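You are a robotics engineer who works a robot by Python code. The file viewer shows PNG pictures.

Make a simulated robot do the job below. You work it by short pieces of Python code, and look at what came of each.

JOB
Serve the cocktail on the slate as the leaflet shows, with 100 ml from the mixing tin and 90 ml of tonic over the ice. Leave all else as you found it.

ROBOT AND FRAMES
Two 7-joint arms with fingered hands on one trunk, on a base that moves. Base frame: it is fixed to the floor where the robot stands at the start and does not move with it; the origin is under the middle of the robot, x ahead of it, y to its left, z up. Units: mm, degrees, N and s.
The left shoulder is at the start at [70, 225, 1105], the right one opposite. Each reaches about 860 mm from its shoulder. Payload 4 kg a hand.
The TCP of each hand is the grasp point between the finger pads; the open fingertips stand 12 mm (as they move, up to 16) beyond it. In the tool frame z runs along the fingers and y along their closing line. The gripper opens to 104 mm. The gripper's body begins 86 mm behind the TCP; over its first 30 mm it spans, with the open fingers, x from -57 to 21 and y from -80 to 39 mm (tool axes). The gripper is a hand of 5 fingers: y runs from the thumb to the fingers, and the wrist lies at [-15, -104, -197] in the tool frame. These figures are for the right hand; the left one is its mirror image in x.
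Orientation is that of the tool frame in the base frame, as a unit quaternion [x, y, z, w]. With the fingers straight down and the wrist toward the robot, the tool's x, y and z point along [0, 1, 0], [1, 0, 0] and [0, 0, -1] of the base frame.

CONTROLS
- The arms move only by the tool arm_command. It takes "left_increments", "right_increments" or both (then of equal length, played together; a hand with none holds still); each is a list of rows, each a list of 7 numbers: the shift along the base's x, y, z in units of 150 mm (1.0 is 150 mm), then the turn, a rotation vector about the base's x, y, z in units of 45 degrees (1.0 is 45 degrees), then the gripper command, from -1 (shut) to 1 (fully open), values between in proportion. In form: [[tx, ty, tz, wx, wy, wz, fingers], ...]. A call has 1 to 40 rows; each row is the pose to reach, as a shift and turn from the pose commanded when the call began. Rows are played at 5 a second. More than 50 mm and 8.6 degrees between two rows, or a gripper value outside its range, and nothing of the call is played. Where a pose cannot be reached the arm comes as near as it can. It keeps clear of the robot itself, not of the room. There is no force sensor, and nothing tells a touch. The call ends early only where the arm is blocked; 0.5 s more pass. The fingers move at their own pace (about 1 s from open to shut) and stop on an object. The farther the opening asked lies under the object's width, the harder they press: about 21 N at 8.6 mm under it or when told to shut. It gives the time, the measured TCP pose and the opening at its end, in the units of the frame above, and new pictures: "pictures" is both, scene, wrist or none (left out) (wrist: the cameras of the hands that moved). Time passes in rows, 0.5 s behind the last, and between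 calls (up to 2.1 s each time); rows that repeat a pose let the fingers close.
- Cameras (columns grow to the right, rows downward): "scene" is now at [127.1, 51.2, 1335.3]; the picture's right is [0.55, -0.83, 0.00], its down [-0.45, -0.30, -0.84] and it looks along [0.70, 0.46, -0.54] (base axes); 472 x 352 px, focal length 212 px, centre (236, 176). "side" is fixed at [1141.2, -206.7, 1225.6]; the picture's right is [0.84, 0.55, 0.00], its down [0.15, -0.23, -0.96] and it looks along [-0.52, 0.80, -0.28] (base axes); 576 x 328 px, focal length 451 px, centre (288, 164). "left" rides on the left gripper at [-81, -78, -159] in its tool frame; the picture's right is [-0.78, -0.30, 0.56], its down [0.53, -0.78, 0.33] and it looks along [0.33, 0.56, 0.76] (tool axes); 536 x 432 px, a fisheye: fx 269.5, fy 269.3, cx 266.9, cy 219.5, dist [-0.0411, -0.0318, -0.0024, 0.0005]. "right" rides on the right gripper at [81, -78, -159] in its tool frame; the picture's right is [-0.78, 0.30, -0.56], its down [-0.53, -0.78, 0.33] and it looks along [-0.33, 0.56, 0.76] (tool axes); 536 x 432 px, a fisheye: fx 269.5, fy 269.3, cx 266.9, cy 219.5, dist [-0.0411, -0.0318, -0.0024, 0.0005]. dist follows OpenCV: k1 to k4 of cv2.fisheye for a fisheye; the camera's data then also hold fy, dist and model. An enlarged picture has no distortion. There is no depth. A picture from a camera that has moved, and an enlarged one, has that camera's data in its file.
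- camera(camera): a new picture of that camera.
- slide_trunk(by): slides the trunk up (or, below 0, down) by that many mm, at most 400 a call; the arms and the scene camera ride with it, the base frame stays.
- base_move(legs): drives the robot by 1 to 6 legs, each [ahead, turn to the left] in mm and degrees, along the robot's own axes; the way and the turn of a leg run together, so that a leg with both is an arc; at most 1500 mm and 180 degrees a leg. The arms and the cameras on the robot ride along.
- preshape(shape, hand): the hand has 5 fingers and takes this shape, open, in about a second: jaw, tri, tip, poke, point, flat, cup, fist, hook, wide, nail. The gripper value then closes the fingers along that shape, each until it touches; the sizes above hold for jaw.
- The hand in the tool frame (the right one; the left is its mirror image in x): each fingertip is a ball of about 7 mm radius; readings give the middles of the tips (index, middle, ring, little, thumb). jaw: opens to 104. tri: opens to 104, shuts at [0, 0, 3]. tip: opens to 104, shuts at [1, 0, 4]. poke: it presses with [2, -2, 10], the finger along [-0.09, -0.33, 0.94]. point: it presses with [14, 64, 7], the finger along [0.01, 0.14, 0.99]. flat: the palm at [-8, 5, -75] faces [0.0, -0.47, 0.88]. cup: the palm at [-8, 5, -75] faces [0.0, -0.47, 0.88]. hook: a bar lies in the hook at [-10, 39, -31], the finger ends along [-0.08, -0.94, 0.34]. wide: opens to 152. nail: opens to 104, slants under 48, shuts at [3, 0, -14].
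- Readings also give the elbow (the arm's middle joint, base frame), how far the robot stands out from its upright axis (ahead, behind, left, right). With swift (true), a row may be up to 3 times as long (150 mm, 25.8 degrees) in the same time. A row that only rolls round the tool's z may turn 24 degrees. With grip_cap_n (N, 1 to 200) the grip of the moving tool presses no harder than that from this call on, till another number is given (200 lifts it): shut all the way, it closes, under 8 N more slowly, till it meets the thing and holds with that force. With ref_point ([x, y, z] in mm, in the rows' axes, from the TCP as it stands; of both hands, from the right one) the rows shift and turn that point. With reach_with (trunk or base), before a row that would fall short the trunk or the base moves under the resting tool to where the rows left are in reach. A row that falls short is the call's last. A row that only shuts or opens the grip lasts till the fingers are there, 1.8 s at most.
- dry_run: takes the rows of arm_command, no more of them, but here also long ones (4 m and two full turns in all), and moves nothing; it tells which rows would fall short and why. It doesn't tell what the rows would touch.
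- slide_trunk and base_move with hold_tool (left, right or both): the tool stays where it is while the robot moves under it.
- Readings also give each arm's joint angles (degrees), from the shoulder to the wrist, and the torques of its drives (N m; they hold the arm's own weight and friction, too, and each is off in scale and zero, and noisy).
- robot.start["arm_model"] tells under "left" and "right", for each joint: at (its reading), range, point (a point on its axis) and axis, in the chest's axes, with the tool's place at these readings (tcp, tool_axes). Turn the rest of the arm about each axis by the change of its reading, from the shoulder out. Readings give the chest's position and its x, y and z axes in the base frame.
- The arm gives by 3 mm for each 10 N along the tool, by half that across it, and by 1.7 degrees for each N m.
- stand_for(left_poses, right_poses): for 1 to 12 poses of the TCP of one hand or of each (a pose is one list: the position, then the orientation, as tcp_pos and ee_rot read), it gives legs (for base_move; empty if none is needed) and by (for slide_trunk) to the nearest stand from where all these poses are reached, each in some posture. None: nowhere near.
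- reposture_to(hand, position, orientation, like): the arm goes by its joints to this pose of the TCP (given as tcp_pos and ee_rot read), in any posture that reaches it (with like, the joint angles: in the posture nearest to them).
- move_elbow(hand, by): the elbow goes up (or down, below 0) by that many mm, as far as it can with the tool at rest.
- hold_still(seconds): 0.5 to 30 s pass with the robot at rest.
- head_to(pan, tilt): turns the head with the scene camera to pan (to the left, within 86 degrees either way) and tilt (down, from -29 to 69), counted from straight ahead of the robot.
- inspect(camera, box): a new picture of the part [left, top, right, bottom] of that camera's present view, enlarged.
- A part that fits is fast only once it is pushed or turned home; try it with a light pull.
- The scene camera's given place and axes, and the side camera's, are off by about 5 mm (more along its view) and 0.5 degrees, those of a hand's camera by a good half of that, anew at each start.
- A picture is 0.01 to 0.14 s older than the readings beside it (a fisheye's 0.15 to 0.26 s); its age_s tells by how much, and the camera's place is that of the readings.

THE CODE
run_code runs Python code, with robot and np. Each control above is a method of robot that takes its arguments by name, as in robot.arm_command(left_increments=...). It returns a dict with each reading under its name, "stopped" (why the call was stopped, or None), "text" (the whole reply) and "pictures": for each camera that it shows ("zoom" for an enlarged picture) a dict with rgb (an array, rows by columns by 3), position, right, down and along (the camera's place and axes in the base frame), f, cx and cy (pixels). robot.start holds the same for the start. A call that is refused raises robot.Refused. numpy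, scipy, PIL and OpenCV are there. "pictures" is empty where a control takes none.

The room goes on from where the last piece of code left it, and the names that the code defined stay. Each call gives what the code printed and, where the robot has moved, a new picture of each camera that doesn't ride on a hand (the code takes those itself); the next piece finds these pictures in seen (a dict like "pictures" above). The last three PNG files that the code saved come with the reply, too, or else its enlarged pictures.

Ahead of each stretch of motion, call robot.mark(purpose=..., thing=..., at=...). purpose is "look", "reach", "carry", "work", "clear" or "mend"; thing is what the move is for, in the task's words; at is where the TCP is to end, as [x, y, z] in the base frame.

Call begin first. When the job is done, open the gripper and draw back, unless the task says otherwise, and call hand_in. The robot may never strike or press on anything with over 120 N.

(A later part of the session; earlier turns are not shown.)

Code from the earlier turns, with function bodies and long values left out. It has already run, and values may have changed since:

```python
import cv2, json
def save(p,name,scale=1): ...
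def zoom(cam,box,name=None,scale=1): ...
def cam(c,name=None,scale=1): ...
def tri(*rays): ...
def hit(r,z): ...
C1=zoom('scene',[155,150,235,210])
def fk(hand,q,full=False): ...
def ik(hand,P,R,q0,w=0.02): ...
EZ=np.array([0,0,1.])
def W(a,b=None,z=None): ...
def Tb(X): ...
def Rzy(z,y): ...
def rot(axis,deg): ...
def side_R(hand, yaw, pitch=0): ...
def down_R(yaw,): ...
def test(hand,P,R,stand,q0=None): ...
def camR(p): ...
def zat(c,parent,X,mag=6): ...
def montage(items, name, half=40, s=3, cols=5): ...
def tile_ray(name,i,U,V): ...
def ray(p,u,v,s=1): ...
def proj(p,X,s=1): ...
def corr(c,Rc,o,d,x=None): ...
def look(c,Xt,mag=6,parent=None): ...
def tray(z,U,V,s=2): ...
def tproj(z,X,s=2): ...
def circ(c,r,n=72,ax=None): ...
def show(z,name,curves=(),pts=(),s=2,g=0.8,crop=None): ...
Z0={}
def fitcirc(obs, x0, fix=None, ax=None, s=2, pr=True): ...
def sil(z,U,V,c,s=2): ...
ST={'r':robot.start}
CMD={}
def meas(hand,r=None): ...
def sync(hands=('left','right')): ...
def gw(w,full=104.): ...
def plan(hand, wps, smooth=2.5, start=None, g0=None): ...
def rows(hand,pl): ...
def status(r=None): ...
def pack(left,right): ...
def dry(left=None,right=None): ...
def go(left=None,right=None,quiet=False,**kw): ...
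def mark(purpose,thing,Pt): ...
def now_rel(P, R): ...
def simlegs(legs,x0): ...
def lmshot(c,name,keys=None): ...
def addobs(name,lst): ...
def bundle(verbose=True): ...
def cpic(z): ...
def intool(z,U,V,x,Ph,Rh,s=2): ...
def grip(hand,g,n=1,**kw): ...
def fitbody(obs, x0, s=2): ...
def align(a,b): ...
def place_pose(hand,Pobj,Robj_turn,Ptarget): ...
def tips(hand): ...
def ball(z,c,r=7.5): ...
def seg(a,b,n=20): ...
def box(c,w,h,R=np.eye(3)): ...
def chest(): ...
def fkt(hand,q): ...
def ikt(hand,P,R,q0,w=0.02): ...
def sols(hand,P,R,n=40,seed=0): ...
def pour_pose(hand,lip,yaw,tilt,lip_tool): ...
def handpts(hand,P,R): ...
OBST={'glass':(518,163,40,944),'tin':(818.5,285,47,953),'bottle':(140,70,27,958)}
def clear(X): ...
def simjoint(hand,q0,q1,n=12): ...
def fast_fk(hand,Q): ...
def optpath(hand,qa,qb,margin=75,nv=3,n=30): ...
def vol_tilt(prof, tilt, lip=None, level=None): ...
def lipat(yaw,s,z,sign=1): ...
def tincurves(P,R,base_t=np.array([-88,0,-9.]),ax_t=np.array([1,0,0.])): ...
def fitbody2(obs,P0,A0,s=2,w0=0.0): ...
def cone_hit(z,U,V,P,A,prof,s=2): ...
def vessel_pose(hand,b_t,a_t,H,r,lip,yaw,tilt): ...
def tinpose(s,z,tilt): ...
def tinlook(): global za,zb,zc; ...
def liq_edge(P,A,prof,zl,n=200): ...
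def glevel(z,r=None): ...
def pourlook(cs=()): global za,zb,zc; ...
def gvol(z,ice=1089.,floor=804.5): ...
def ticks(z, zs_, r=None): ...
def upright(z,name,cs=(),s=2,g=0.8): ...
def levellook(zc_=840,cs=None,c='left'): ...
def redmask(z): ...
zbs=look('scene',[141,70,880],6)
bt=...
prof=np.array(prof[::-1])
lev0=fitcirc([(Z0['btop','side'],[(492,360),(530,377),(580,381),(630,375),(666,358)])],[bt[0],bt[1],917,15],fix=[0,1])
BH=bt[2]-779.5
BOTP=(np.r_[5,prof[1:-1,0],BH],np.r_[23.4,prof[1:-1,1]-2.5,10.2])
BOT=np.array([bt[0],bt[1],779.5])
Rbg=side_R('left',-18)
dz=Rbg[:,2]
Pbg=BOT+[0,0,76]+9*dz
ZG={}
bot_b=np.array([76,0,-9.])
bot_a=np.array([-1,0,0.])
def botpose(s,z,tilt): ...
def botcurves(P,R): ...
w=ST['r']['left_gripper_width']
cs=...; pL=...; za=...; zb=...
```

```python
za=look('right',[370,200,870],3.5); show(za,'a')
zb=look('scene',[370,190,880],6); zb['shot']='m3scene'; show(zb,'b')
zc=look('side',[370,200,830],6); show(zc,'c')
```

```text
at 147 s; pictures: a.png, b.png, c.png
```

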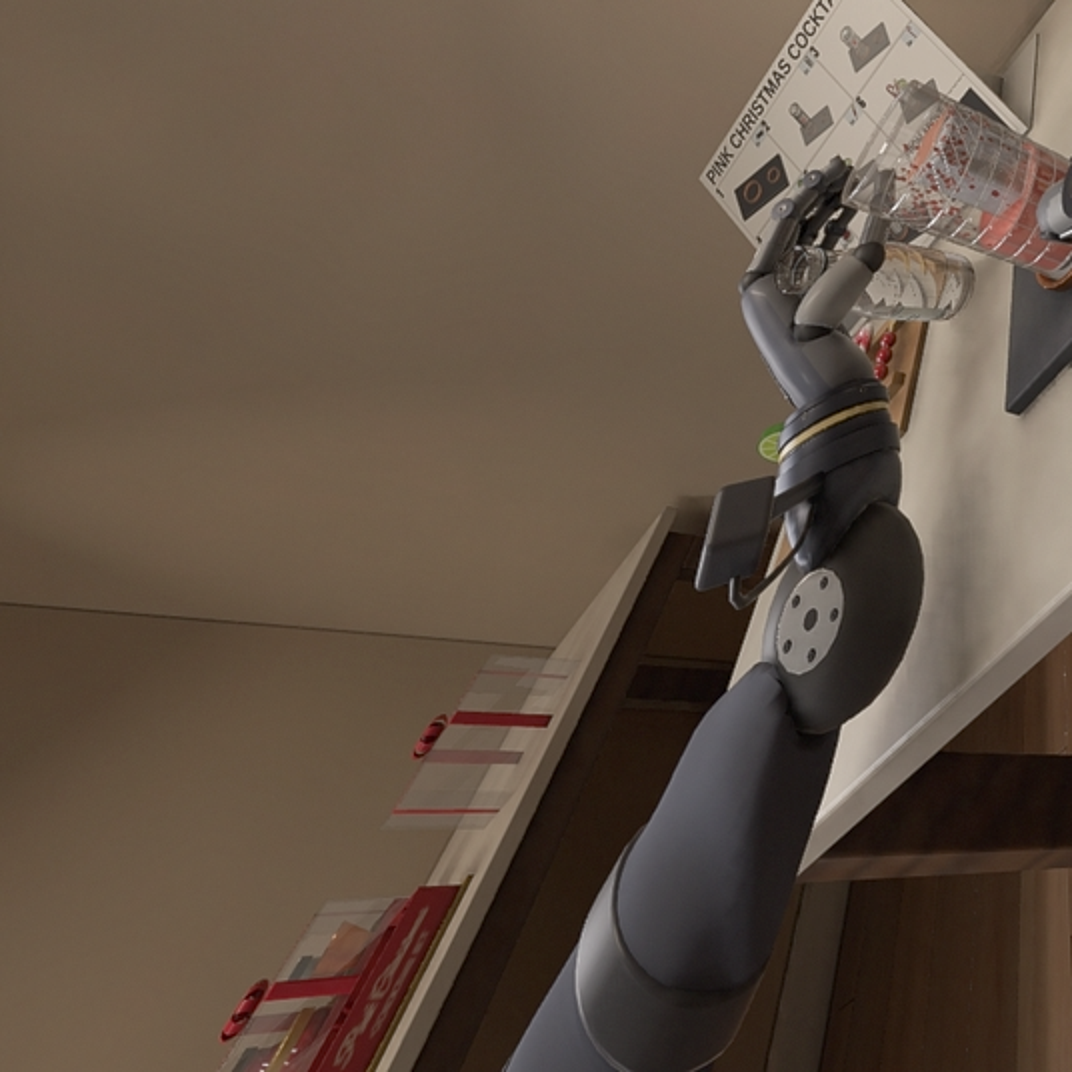

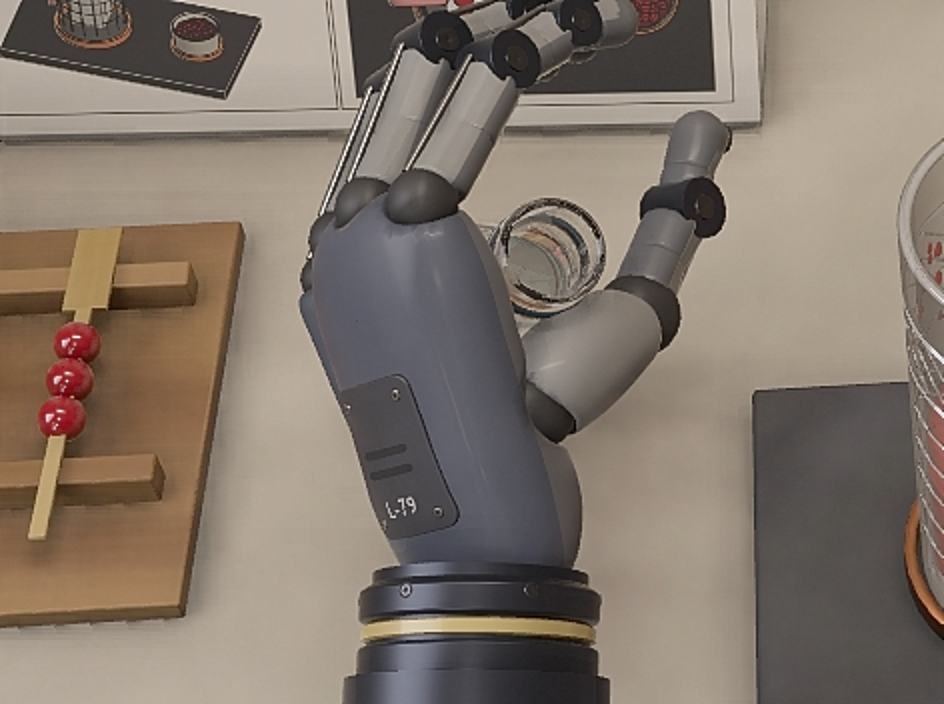

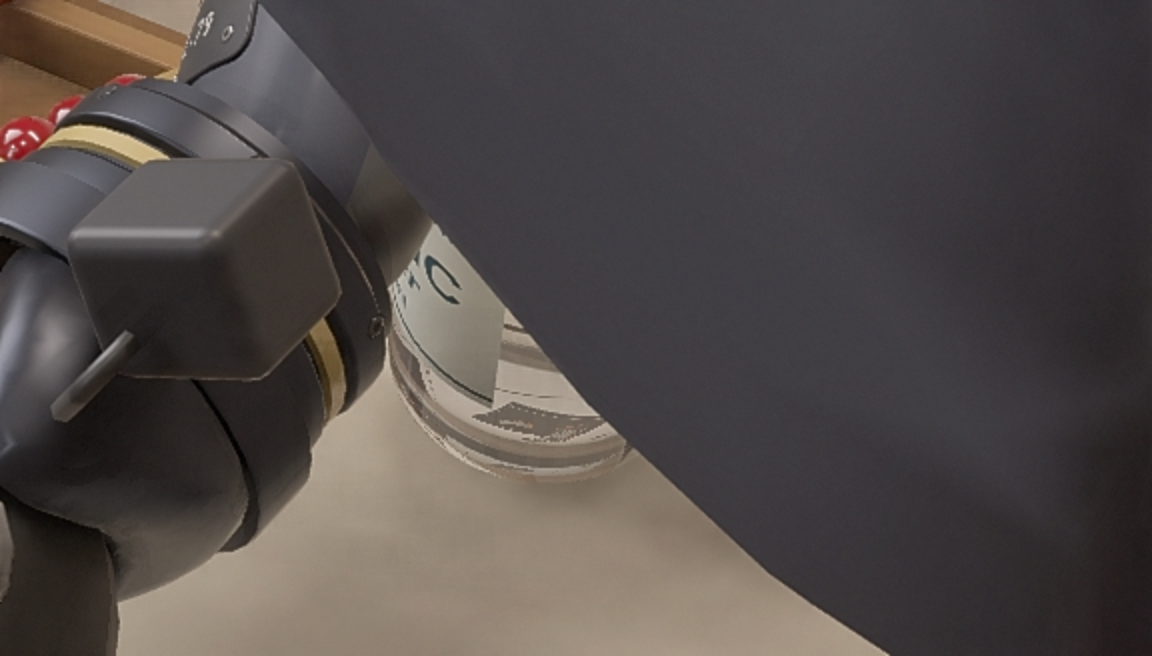

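```python
zd=look('scene',[260,170,780],2.6); zd['shot']='m3scene'; show(zd,'a')
pl4=cam('left','b.png',2); pl4['cam']='left'; pl4['Rc']=camR(pl4)
ze=look('right',[370,200,800],6); show(ze,'c')
```

```text
at 149 s; pictures: a.png, b.png, c.png
```

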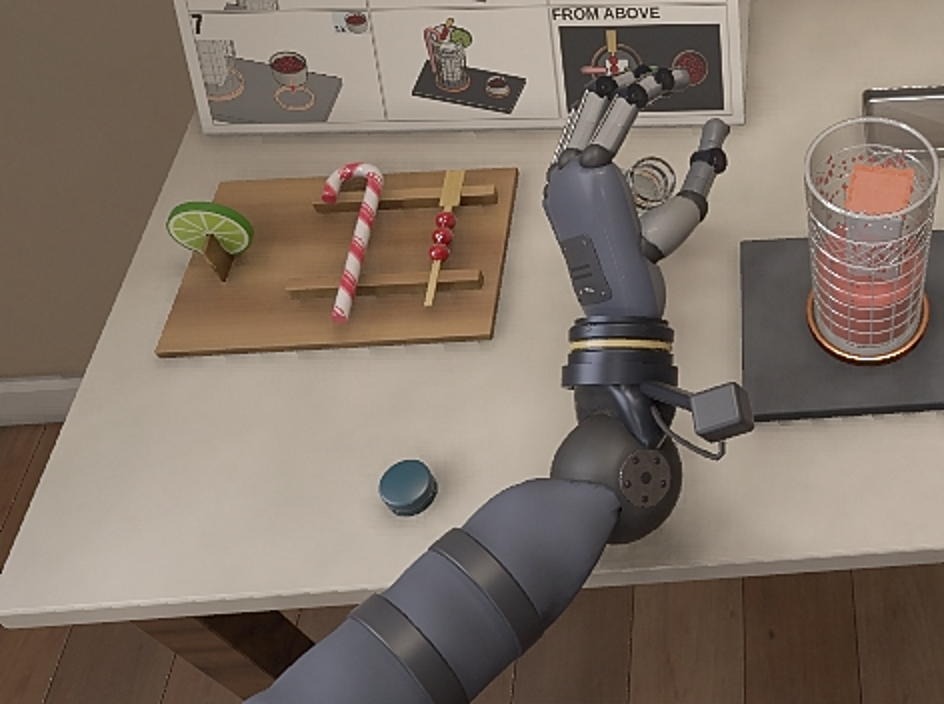

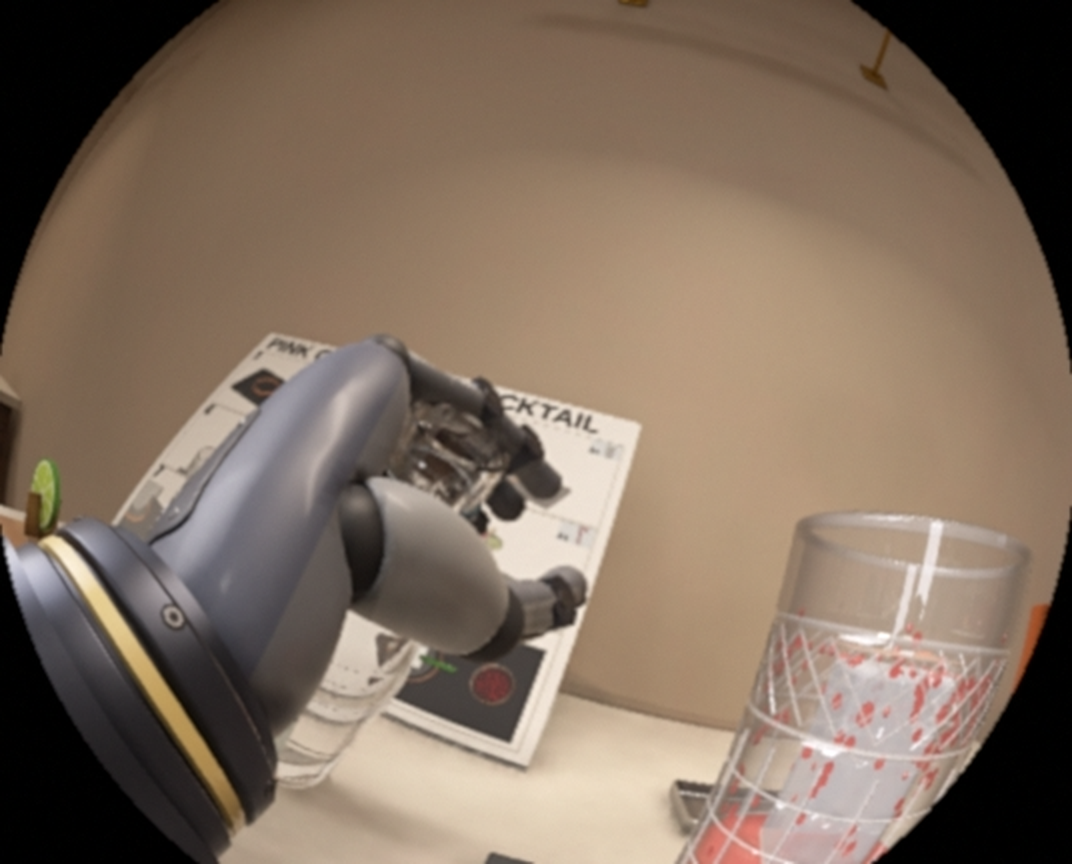

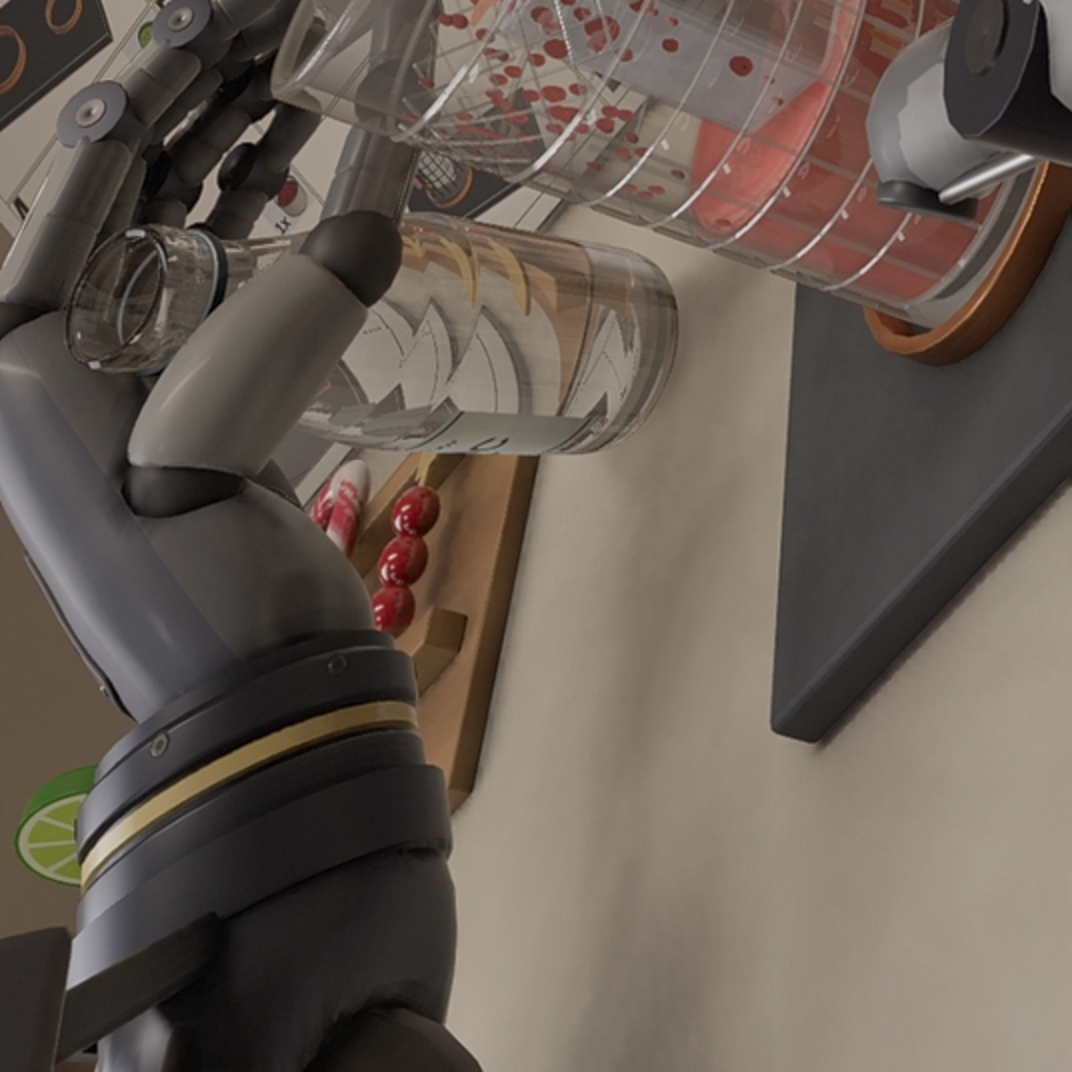

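```python
m,e=tri(tray(zb,550,252),tray(ze,113,300)); print('mouth',m,e)
A0=Rzy([0.3,-0.5,0.8],[1,0,0.1])
Bb,BA=fitbody2([(zb,BH,13.7,[(495,250),(515,210),(555,197),(595,218),(607,257),(590,295),(550,309),(510,290)]),
 (ze,BH,13.7,[(65,330),(80,275),(120,232),(150,228),(163,262),(150,315),(115,360),(82,367)]),
 (ze,4,25.5,[(640,252),(672,282),(678,325),(660,390),(625,438),(590,453)]),
 (zc,4,25.5,[(400,392),(440,445),(500,477),(560,483),(610,471)])],m-BH*A0[:,2],A0)
P,R=meas('left'); print('mouth in tool',R.T@(Bb+BH*BA[:,2]-P),'axis in tool',np.round(R.T@BA[:,2],2).tolist())
low=Bb+4*BA[:,2]; dn=-(EZ-BA[:,2]*BA[2,2]); dn/=np.linalg.norm(dn); print('lowest foot point',low+25.5*dn, 'lean azimuth',np.degrees(np.arctan2(BA[1,2],BA[0,2])))
def botcs(b,A): return [circ(b+h*A[:,2],r,48,A) for h,r in((BH,13.7),(BH-15.5,14.4),(137,15.5),(87,25.9),(4,25.5))]
show(ze,'a',botcs(Bb,BA)); show(zb,'b',botcs(Bb,BA)); show(pl4,'c',botcs(Bb,BA))
print(robot.hold_still(seconds=0.5)['text'])
```

```text
mouth [392.9 164.8 938.2] [0.4, 0.4]
base [330.6 244.2 791.5] axis [0.353, -0.444, 0.823] tilt 34.56 rms 1.7
mouth in tool [-22.8  -0.3 -68.2] axis in tool [-0.94, 0.26, -0.21]
lowest foot point [345.1 226.  780.3] lean azimuth -51.535271206450766
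time_s: 151.8
left_tcp_pos: [916.9, 590.8, 923.2]
left_ee_rot: [0.021, 0.707, 0.511, 0.489]
left_gripper_width: 27.1
left_shape: jaw
left_fingertips: [[-6.2, 19.9, 3.9], [9.9, 19.9, 3.7], [27.1, 20.3, 0.3], [43.1, 23.0, -11.9], [0.7, -20.9, 3.2]]
left_joint angles: [15.9, 16.9, -46.9, 81.5, 68.9, 51.7, -3.6]
left_joint torques: [11.15, 0.4, 3.8, 6.87, -0.64, 0.71, -0.12]
left_elbow: [565.6, 242.1, 900.5]
right_tcp_pos: [1149.7, 333.9, 912.7]
right_ee_rot: [-0.338, -0.618, -0.341, 0.622]
right_gripper_width: 96.9
right_shape: jaw
right_fingertips: [[5.5, 58.3, 3.2], [-11.6, 59.0, 4.2], [-27.4, 59.8, 1.1], [-43.6, 57.3, -19.2], [-0.1, -59.9, 1.2]]
right_joint angles: [5.0, 69.5, -66.2, 120.7, 98.5, 57.3, 39.1]
right_joint torques: [3.81, 10.62, 3.45, 4.31, -0.54, 1.0, -0.13]
right_elbow: [1342.9, -74.4, 1068.4]
trunk travel left (down, up): [-700.0, 240.0]
robot x, y, heading: [807.8, -10.1, 73.4]
stands out: [634.0, 270.0, 386.0, 601.0]
chest position: [810.9, -8.5, 1205.4]
chest axes: [[0.2855, 0.9584, -0.0001], [-0.9584, 0.2855, 0.0001], [0.0002, 0.0001, 1.0]]
head pan, tilt: [-3.0, 50.0]
at 152 s; pictures: scene, side, a.png, b.png, c.png
```

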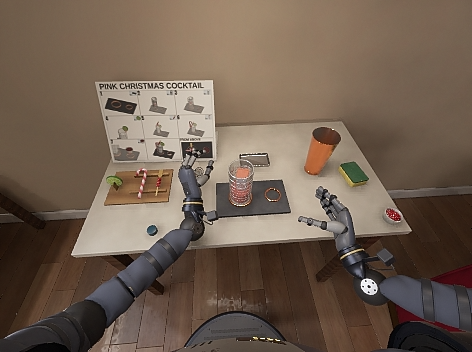

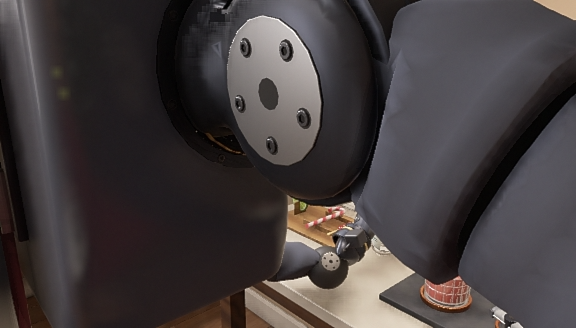

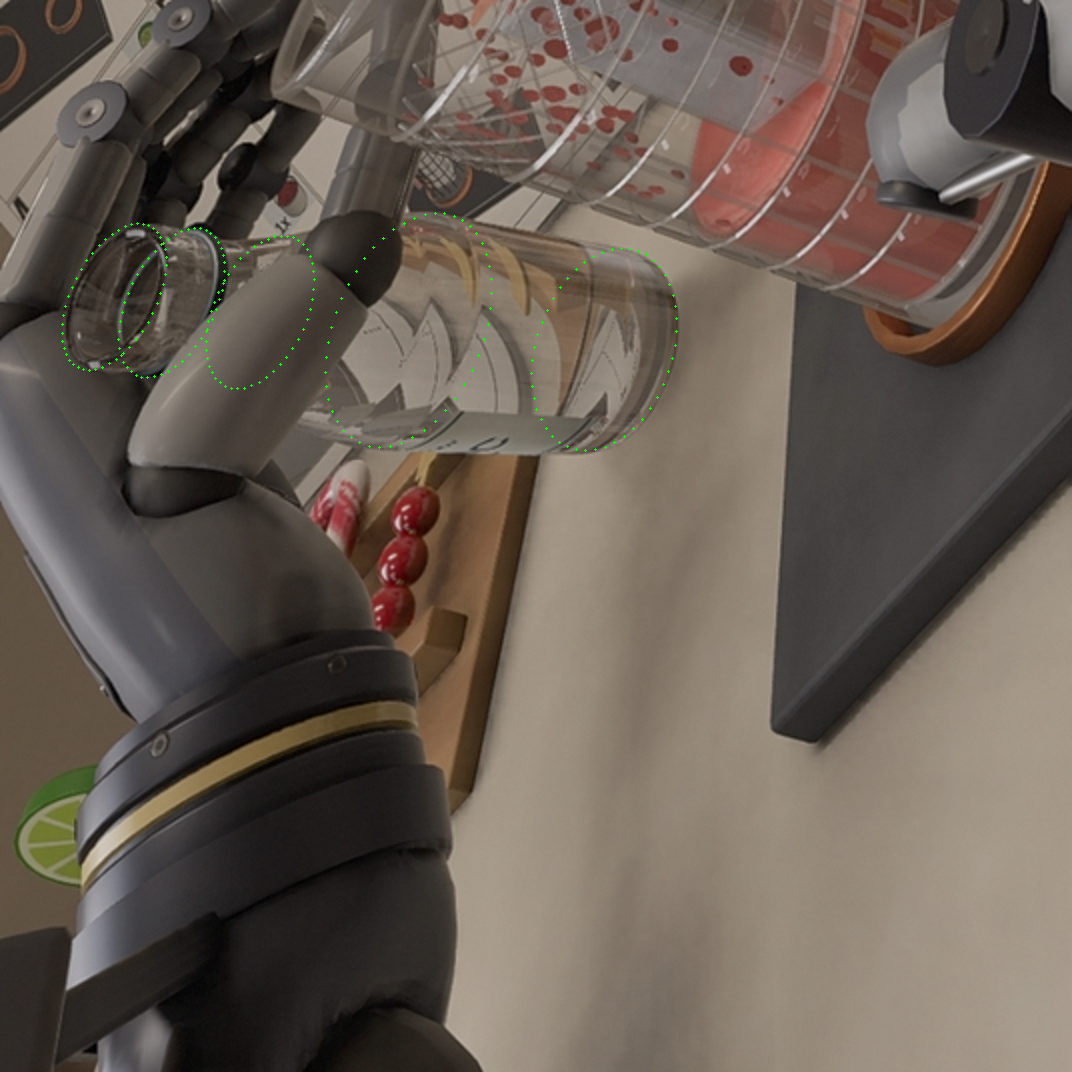

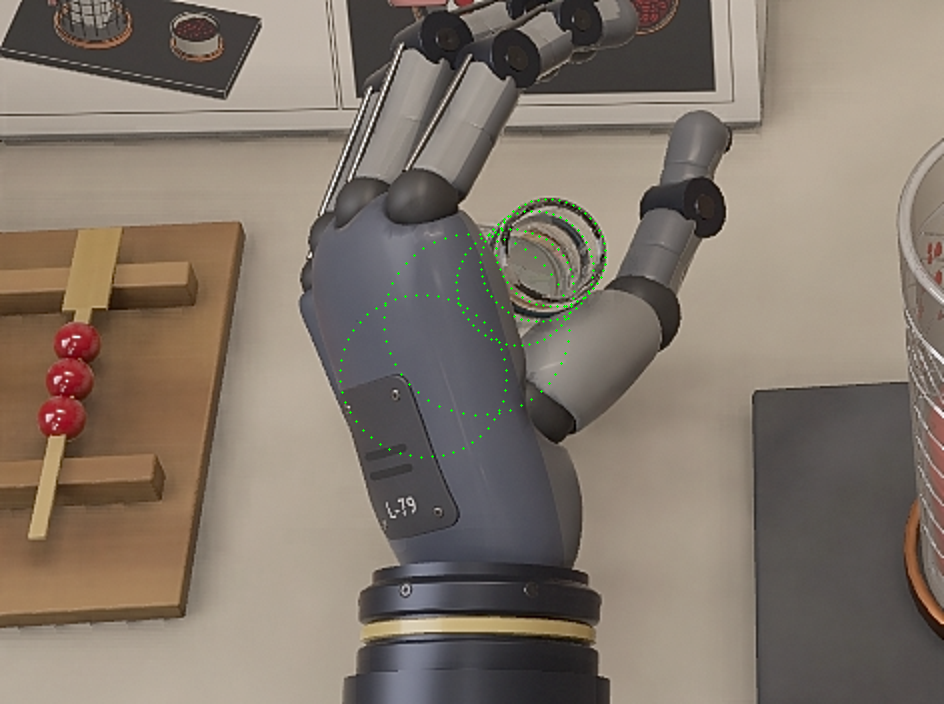

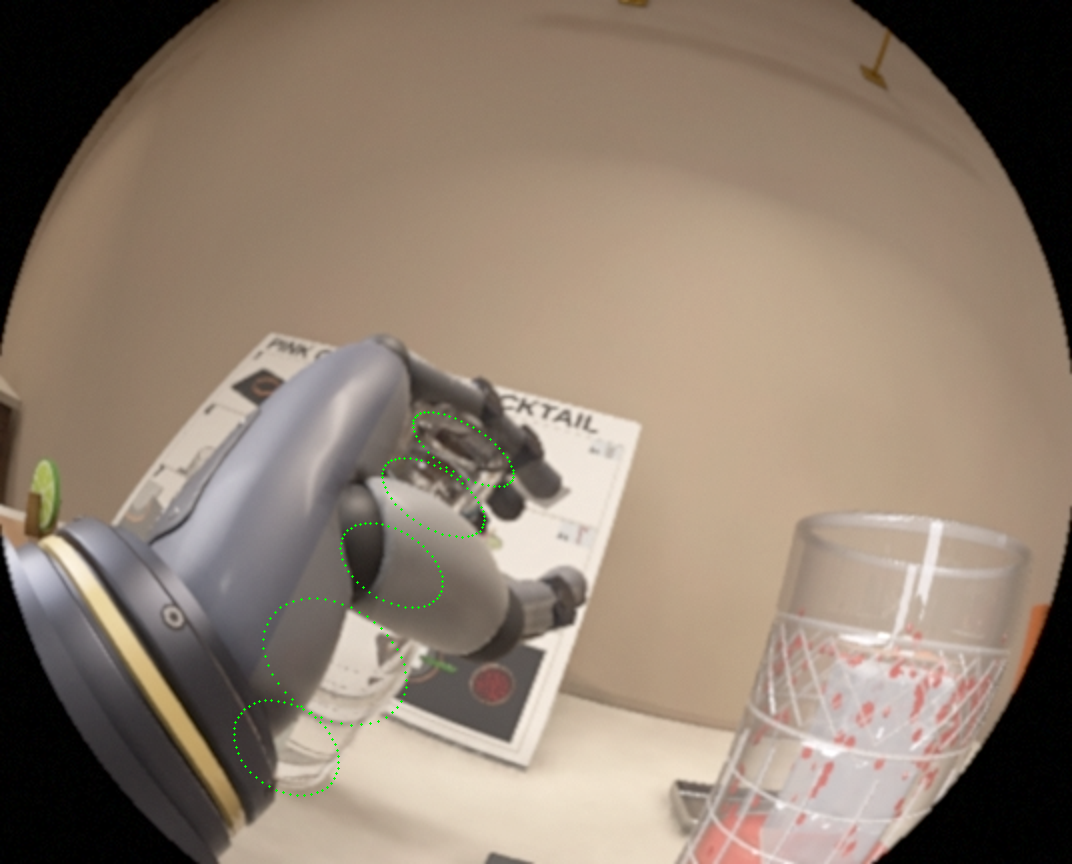

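```python
ST['r']=robot.hold_still(seconds=0.5) if False else ST['r']
piv=np.array([344.5,226.8,782.]); axr=np.cross(BA[:,2],EZ); axr/=np.linalg.norm(axr)
P0,R0=CMD['left']
def swing(a): Q=rot(axr,a); return piv+Q@(P0-piv),Q@R0
pL=plan('left',[swing(a)+(None,10,2.0 if a<14 else 1.5) for a in (5,10,14,19,24,29,33.5)],smooth=2.5)
for P,R,g in pL[::4]+[pL[-1]]:
    H=handpts('left',P,R); print(P,'wrist',H[6],'cam',H[4],clear(H)['glass'])
d=dry(pL); print(len(pL))
```

```text
[411.4 235.9 922. ] wrist [363.9  35.6 835.6] cam [429.3  42.  919.4] 49
[401.1 248.9 925. ] wrist [359.3  41.4 854.1] cam [418.4  55.7 941.5] 61
[390.9 261.7 926.1] wrist [353.6  48.5 871.1] cam [406.4  70.7 960.9] 72
[381.9 273.1 925.5] wrist [347.6  56.2 885.3] cam [394.7  85.5 976.2] 83
[372.9 284.4 923.5] wrist [340.7  64.9 898.5] cam [382.1 101.4 989.5] 95
[364.1 295.4 920. ] wrist [333.   74.6 910.4] cam [ 368.6  118.3 1000.7] 106
[360.4 300.1 918.2] wrist [329.4  79.  915.3] cam [ 362.7  125.8 1004.9] 111
every row is in reach
left fingertips at the last pose, as now bent (base frame): [[877.0, 685.0, 930.0], [871.0, 687.0, 914.0], [863.0, 685.0, 899.0], [847.0, 681.0, 888.0], [898.0, 654.0, 913.0]]
24
at 154 s; pictures: scene, side
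```

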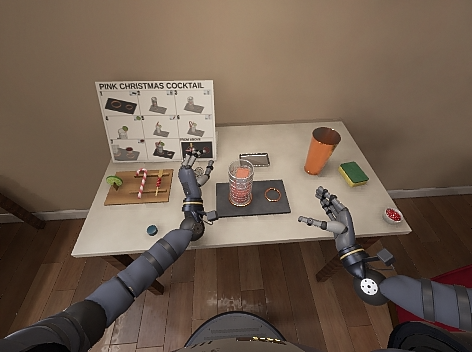

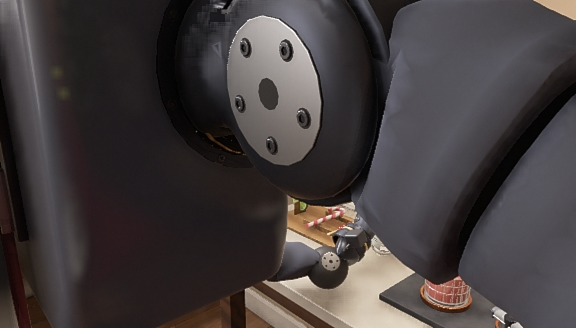

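```python
zb2=look('scene',[370,190,880],6); diff=np.abs(cv2.GaussianBlur(zb2['rgb'].astype(np.float32),(7,7),0)-cv2.GaussianBlur(zb['rgb'].astype(np.float32),(7,7),0))[90:170,235:315].mean(); print('diff',diff)
if diff<12:
    mark('mend','tonic',pL[-1][0])
    go(pL)
B1=np.array([331.5,243.2,779.5])
za=look('scene',B1+[0,0,100],5); za['shot']='m3scene'; show(za,'a',botcs(B1,np.eye(3)))
ze=look('right',B1+[30,40,80],5); show(ze,'b',botcs(B1,np.eye(3)))
zc=look('side',B1+[0,0,40],6); show(zc,'c',botcs(B1,np.eye(3)))
```

```text
diff 3.3390732
t 161.2 stopped None
left [359.6 298.1 917.4] err [-0.8 -2.  -0.8] [ 0.  -0.1 -0.1] w 27.5 q [16.0, 14.7, -30.9, 89.7, 119.6, 33.3, -30.7] elbow [ 177.4 -191.3  902.3]
right [705.5  46.9 912.8] err [0.5 1.9 0.8] [ 0.3  0.3 -0. ] w 96.9 q [5.0, 69.5, -66.2, 120.7, 98.5, 57.3, 39.1] elbow [1000.3 -295.4 1068.4]
at 163 s; pictures: scene, side, a.png, b.png, c.png
```

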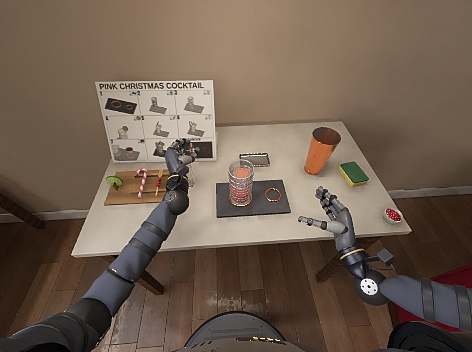

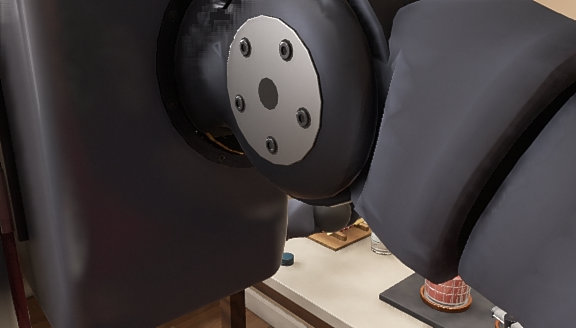

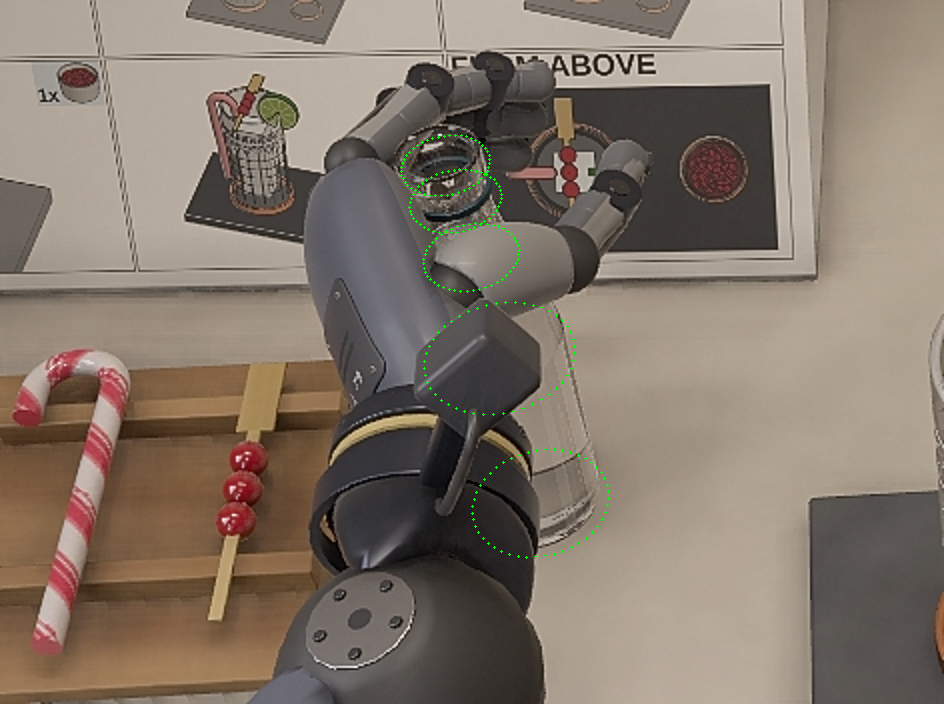

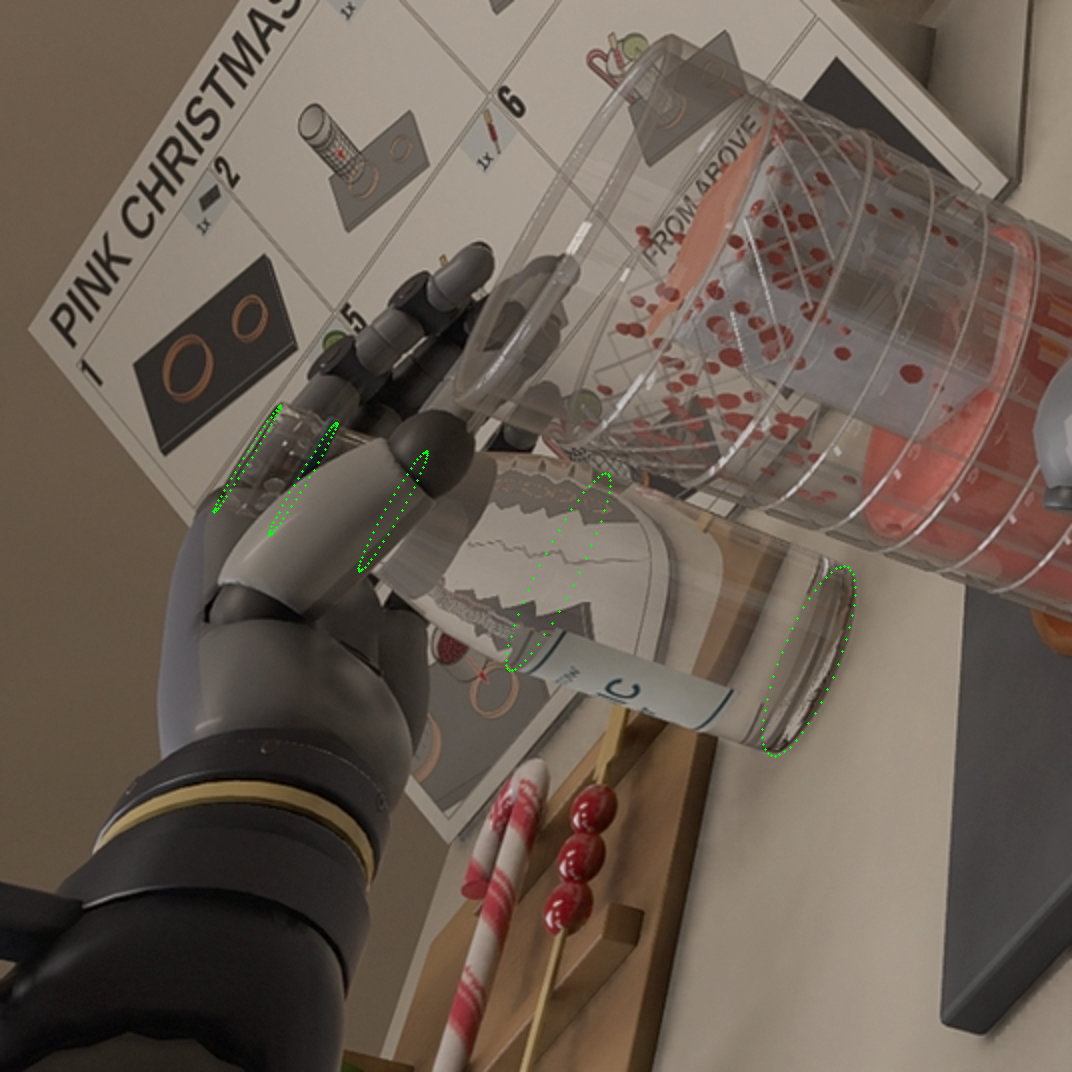

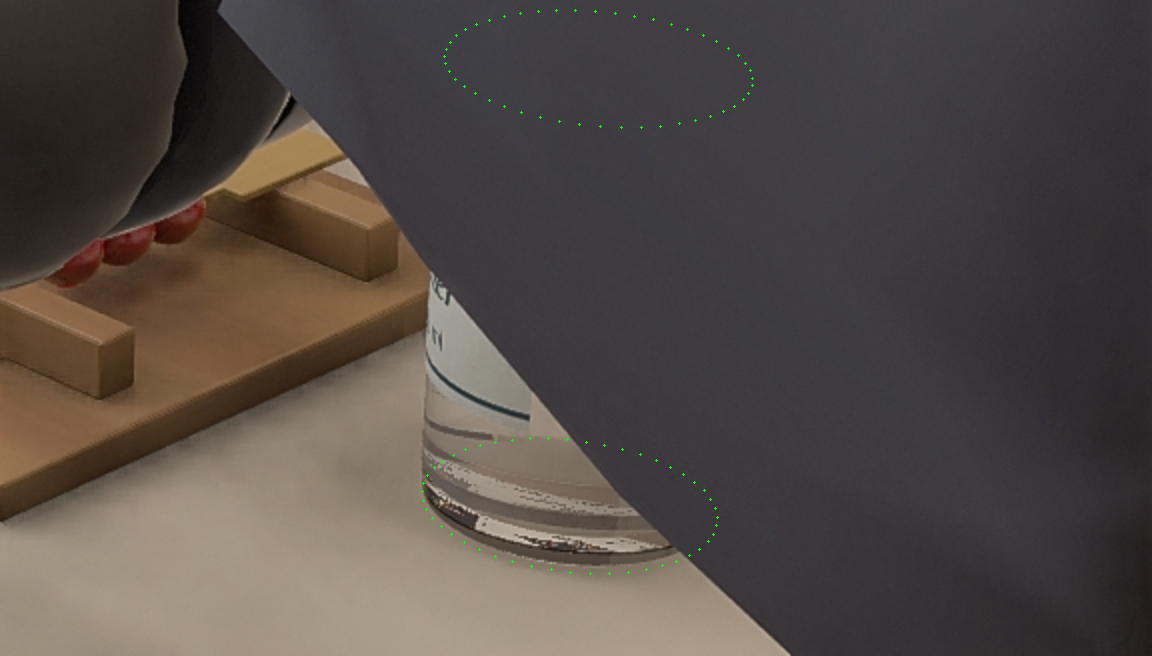

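```python
Bb,BA=fitbody2([(za,BH,13.7,[(397,157),(415,133),(445,124),(475,134),(487,155),(470,176),(440,183)]),
 (ze,BH,13.7,[(283,402),(217,507)]),(ze,4,25.5,[(838,562),(853,600),(830,680),(795,742),(778,752)]),
 (zc,4,25.5,[(422,480),(445,520),(510,553),(590,567),(660,559)]),(za,4,25.5,[(545,545),(580,530),(600,495)])],np.array([330,246,779.5]),np.eye(3))
B1=np.r_[(Bb+BA[:,2]*80)[:2],779.5]; print(B1)
Rg2=side_R('left',-15); dz=Rg2[:,2]; Pg2=B1+[0,0,78]+31*dz
P,R=CMD['left']; print('now',P,np.round(R[:,2],2).tolist(),'goal',Pg2)
pL=[(P,R,1.0)]+plan('left',[(Pg2+[0,0,66],Rg2,1,10,4),(Pg2,Rg2,1,14)],g0=1.0,smooth=2)
HB=np.array([[0,-12.7,-64.3],[0,16.8,-64],[0,-6.7,-70.4],[8,5,-75],[45,5,-75],[45,20,-62],[25,-20,-82],[45,-20,-85]])
for Pq,Rq,g in pL:
    X=Pq+HB@Rq.T; h=X[:,2]-779.5; print(Pq,np.round(np.hypot(*(X[:,:2]-B1[:2]).T)-np.interp(h,prof[:,0],prof[:,1])).astype(int))
d=dry(pL)
```

```text
base [328.8 246.4 778.9] axis [0.002, 0.008, 1.0] tilt 0.48 rms 2.2
[329.  247.1 779.5]
now [360.4 300.1 918.2] [0.54, 0.82, -0.2] goal [337.  277.  857.5]
[360.4 300.1 918.2] [-4  7 -4  3  7 14  8  9]
[359.5 299.2 918.4] [-3  6 -3  4  7 13  9  9]
[357.2 296.9 918.9] [-1  6  0  6  7 11 12 12]
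[353.9 293.7 919.6] [ 3  7  5  9  8 10 16 15]
[350.7 290.5 920.4] [ 6  9  9 13  9  9 19 19]
[347.4 287.3 921.1] [10 12 13 17 11  9 23 22]
[344.2 284.1 921.9] [14 15 17 20 14  9 27 25]
[340.9 280.8 922.6] [17 18 21 24 16 10 30 29]
[338.2 278.2 920.6] [20 21 24 26 18 11 32 31]
[337.1 277.1 912.1] [19 20 23 25 18 11 31 32]
[337.  277.  898.6] [15 16 19 22 18 11 29 32]
[337.  277.  884.8] [12 13 16 19 18 11 29 32]
[337.  277.  871.1] [10 11 14 18 18 11 29 32]
[337.  277.  861.2] [10 11 14 18 18 11 29 32]
[337.  277.  857.5] [10 11 14 18 18 11 29 32]
every row is in reach
left fingertips at the last pose, as now bent (base frame): [[840.0, 665.0, 864.0], [840.0, 665.0, 847.0], [838.0, 662.0, 831.0], [829.0, 653.0, 815.0], [875.0, 644.0, 858.0]]
at 165 s; pictures: scene, side
```

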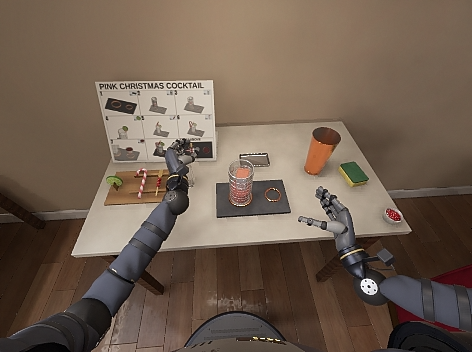

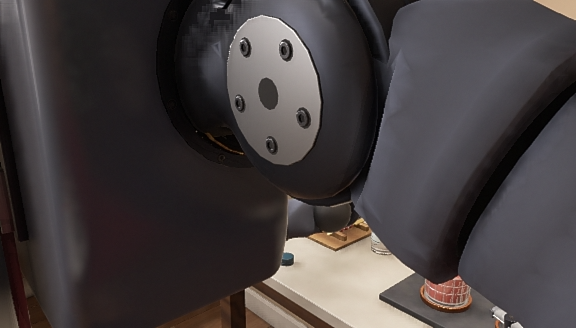

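```python
mark('mend','tonic',Pg2)
go(pL)
za=look('scene',B1+[0,0,100],5); za['shot']='m3scene'; show(za,'a',botcs(B1,np.eye(3)))
ze=look('right',B1+[30,40,80],5); show(ze,'b',botcs(B1,np.eye(3)))
zc=look('left',B1+[0,0,120],1.8); show(zc,'c',botcs(B1,np.eye(3))+[circ(B1+[0,0,lev0[2]-779.5],15.6)])
```

```text
t 169.2 stopped None
left [337.1 275.4 858.4] err [ 0.1 -1.6  0.9] [ 0.1  0.1 -0.1] w 103.8 q [15.4, 8.1, -37.6, 76.3, 101.6, 57.1, 7.1] elbow [ 215.3 -195.4  892.6]
right [705.5  46.9 912.7] err [0.5 1.9 0.7] [ 0.3  0.3 -0. ] w 96.9 q [5.0, 69.4, -66.2, 120.7, 98.4, 57.3, 39.2] elbow [1000.3 -295.4 1068.4]
at 171 s; pictures: scene, side, a.png, b.png, c.png
```

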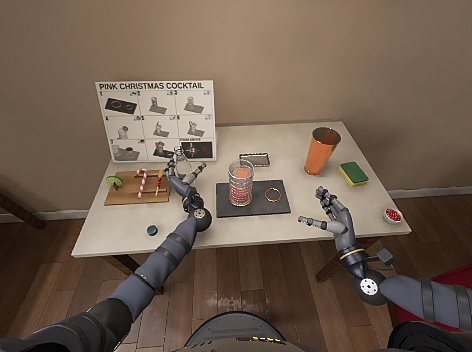

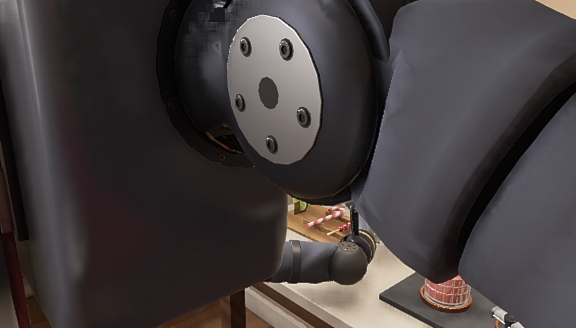

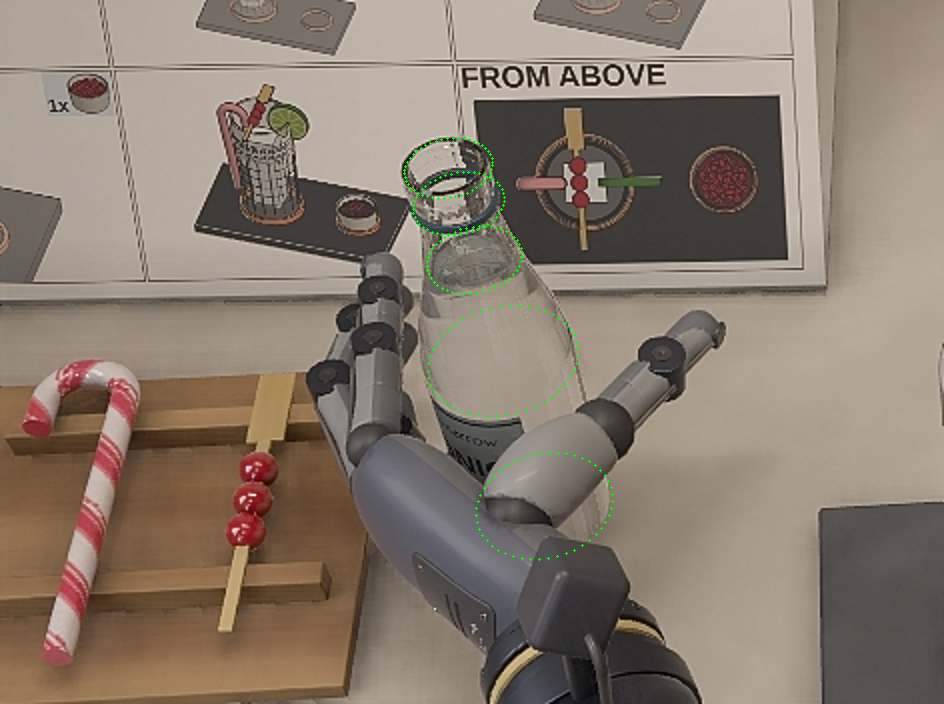

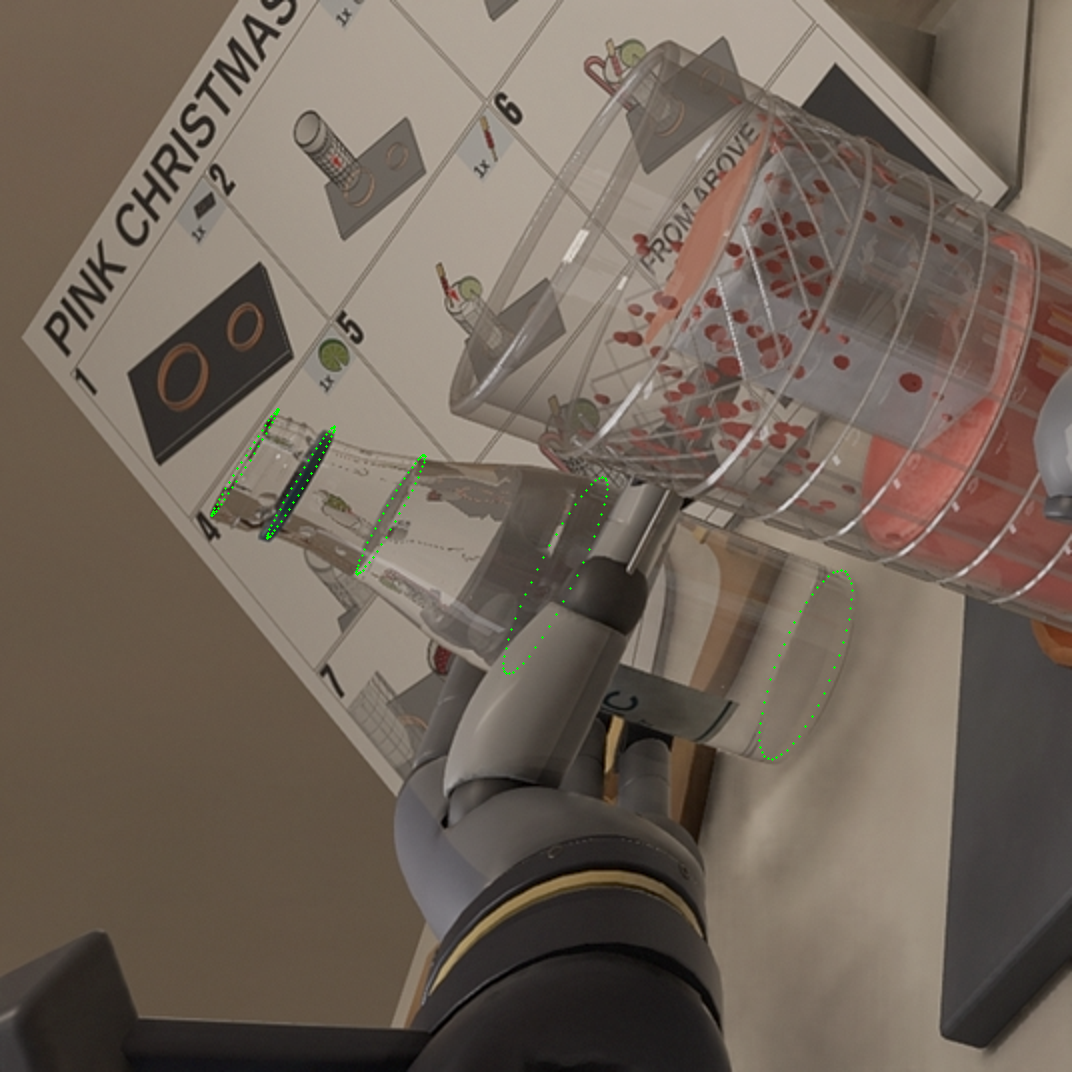

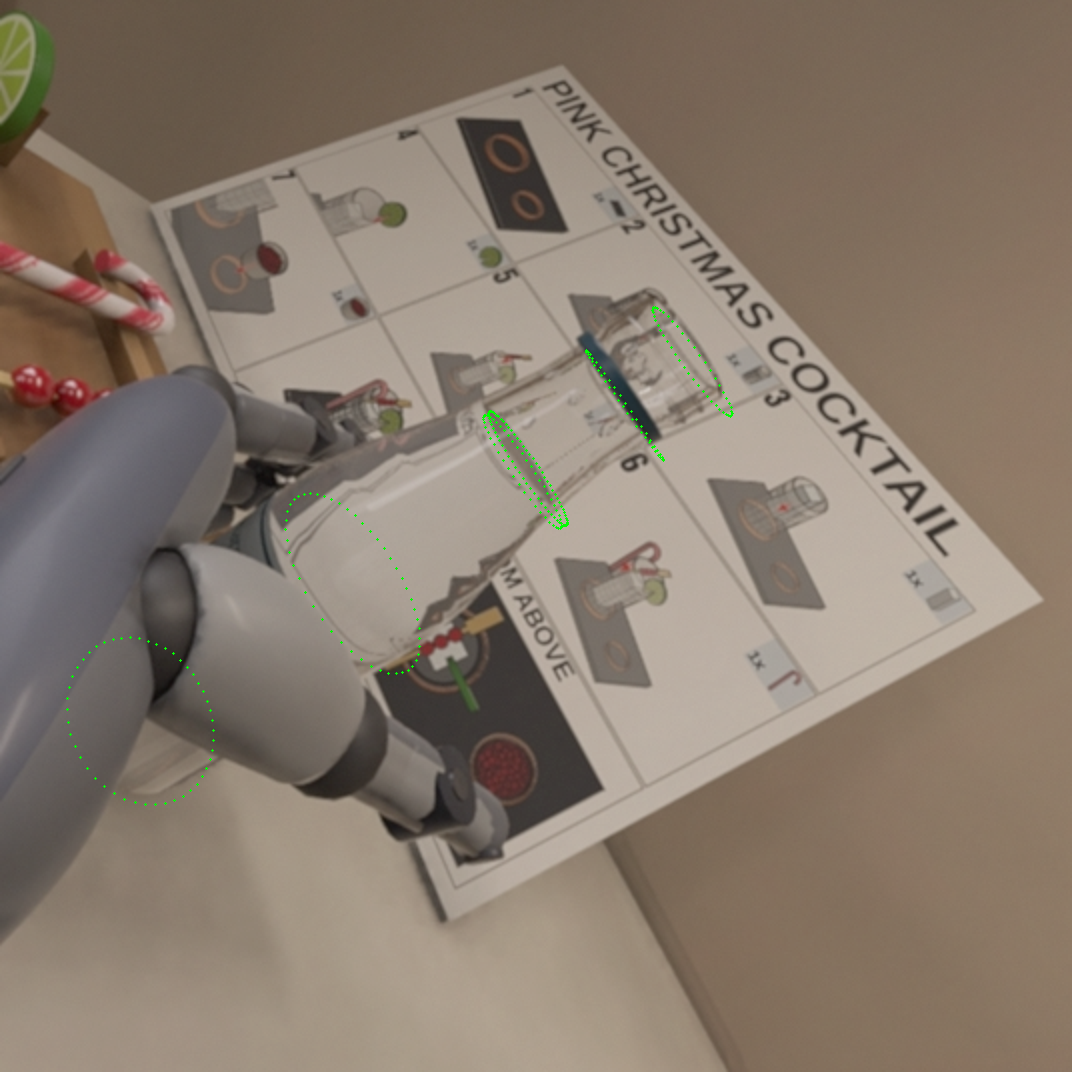

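```python
P,R=CMD['left']
go([(P,R,gw(60)),(P,R,gw(40)),(P,R,-1.0),(P,R,-1.0)]); print(ST['r']['left_fingertips'])
za=look('scene',B1+[0,0,100],5); za['shot']='m3scene'; show(za,'a',botcs(B1,np.eye(3)))
ze=look('right',B1+[30,40,80],5); show(ze,'b',botcs(B1,np.eye(3)))
zc=look('left',B1+[0,0,120],1.8); show(zc,'c',botcs(B1,np.eye(3)))
```

```text
t 175.6 stopped None
left [336.9 275.6 858.7] err [-0.1 -1.4  1.2] [ 0.1  0.1 -0.1] w 23.8 q [15.4, 8.1, -37.6, 76.4, 101.6, 57.1, 7.0] elbow [ 215.3 -195.4  892.6]
right [705.3  47.  912.8] err [0.3 2.  0.8] [ 0.3  0.3 -0. ] w 96.9 q [5.0, 69.4, -66.2, 120.7, 98.4, 57.3, 39.2] elbow [1000.3 -295.4 1068.4]
[[-6.1, 19.9, 4.8], [10.5, 11.1, 4.1], [26.7, 14.3, 1.3], [42.0, 28.9, -11.9], [0.0, -23.7, 2.9]]
at 177 s; pictures: scene, side, a.png, b.png, c.png
```

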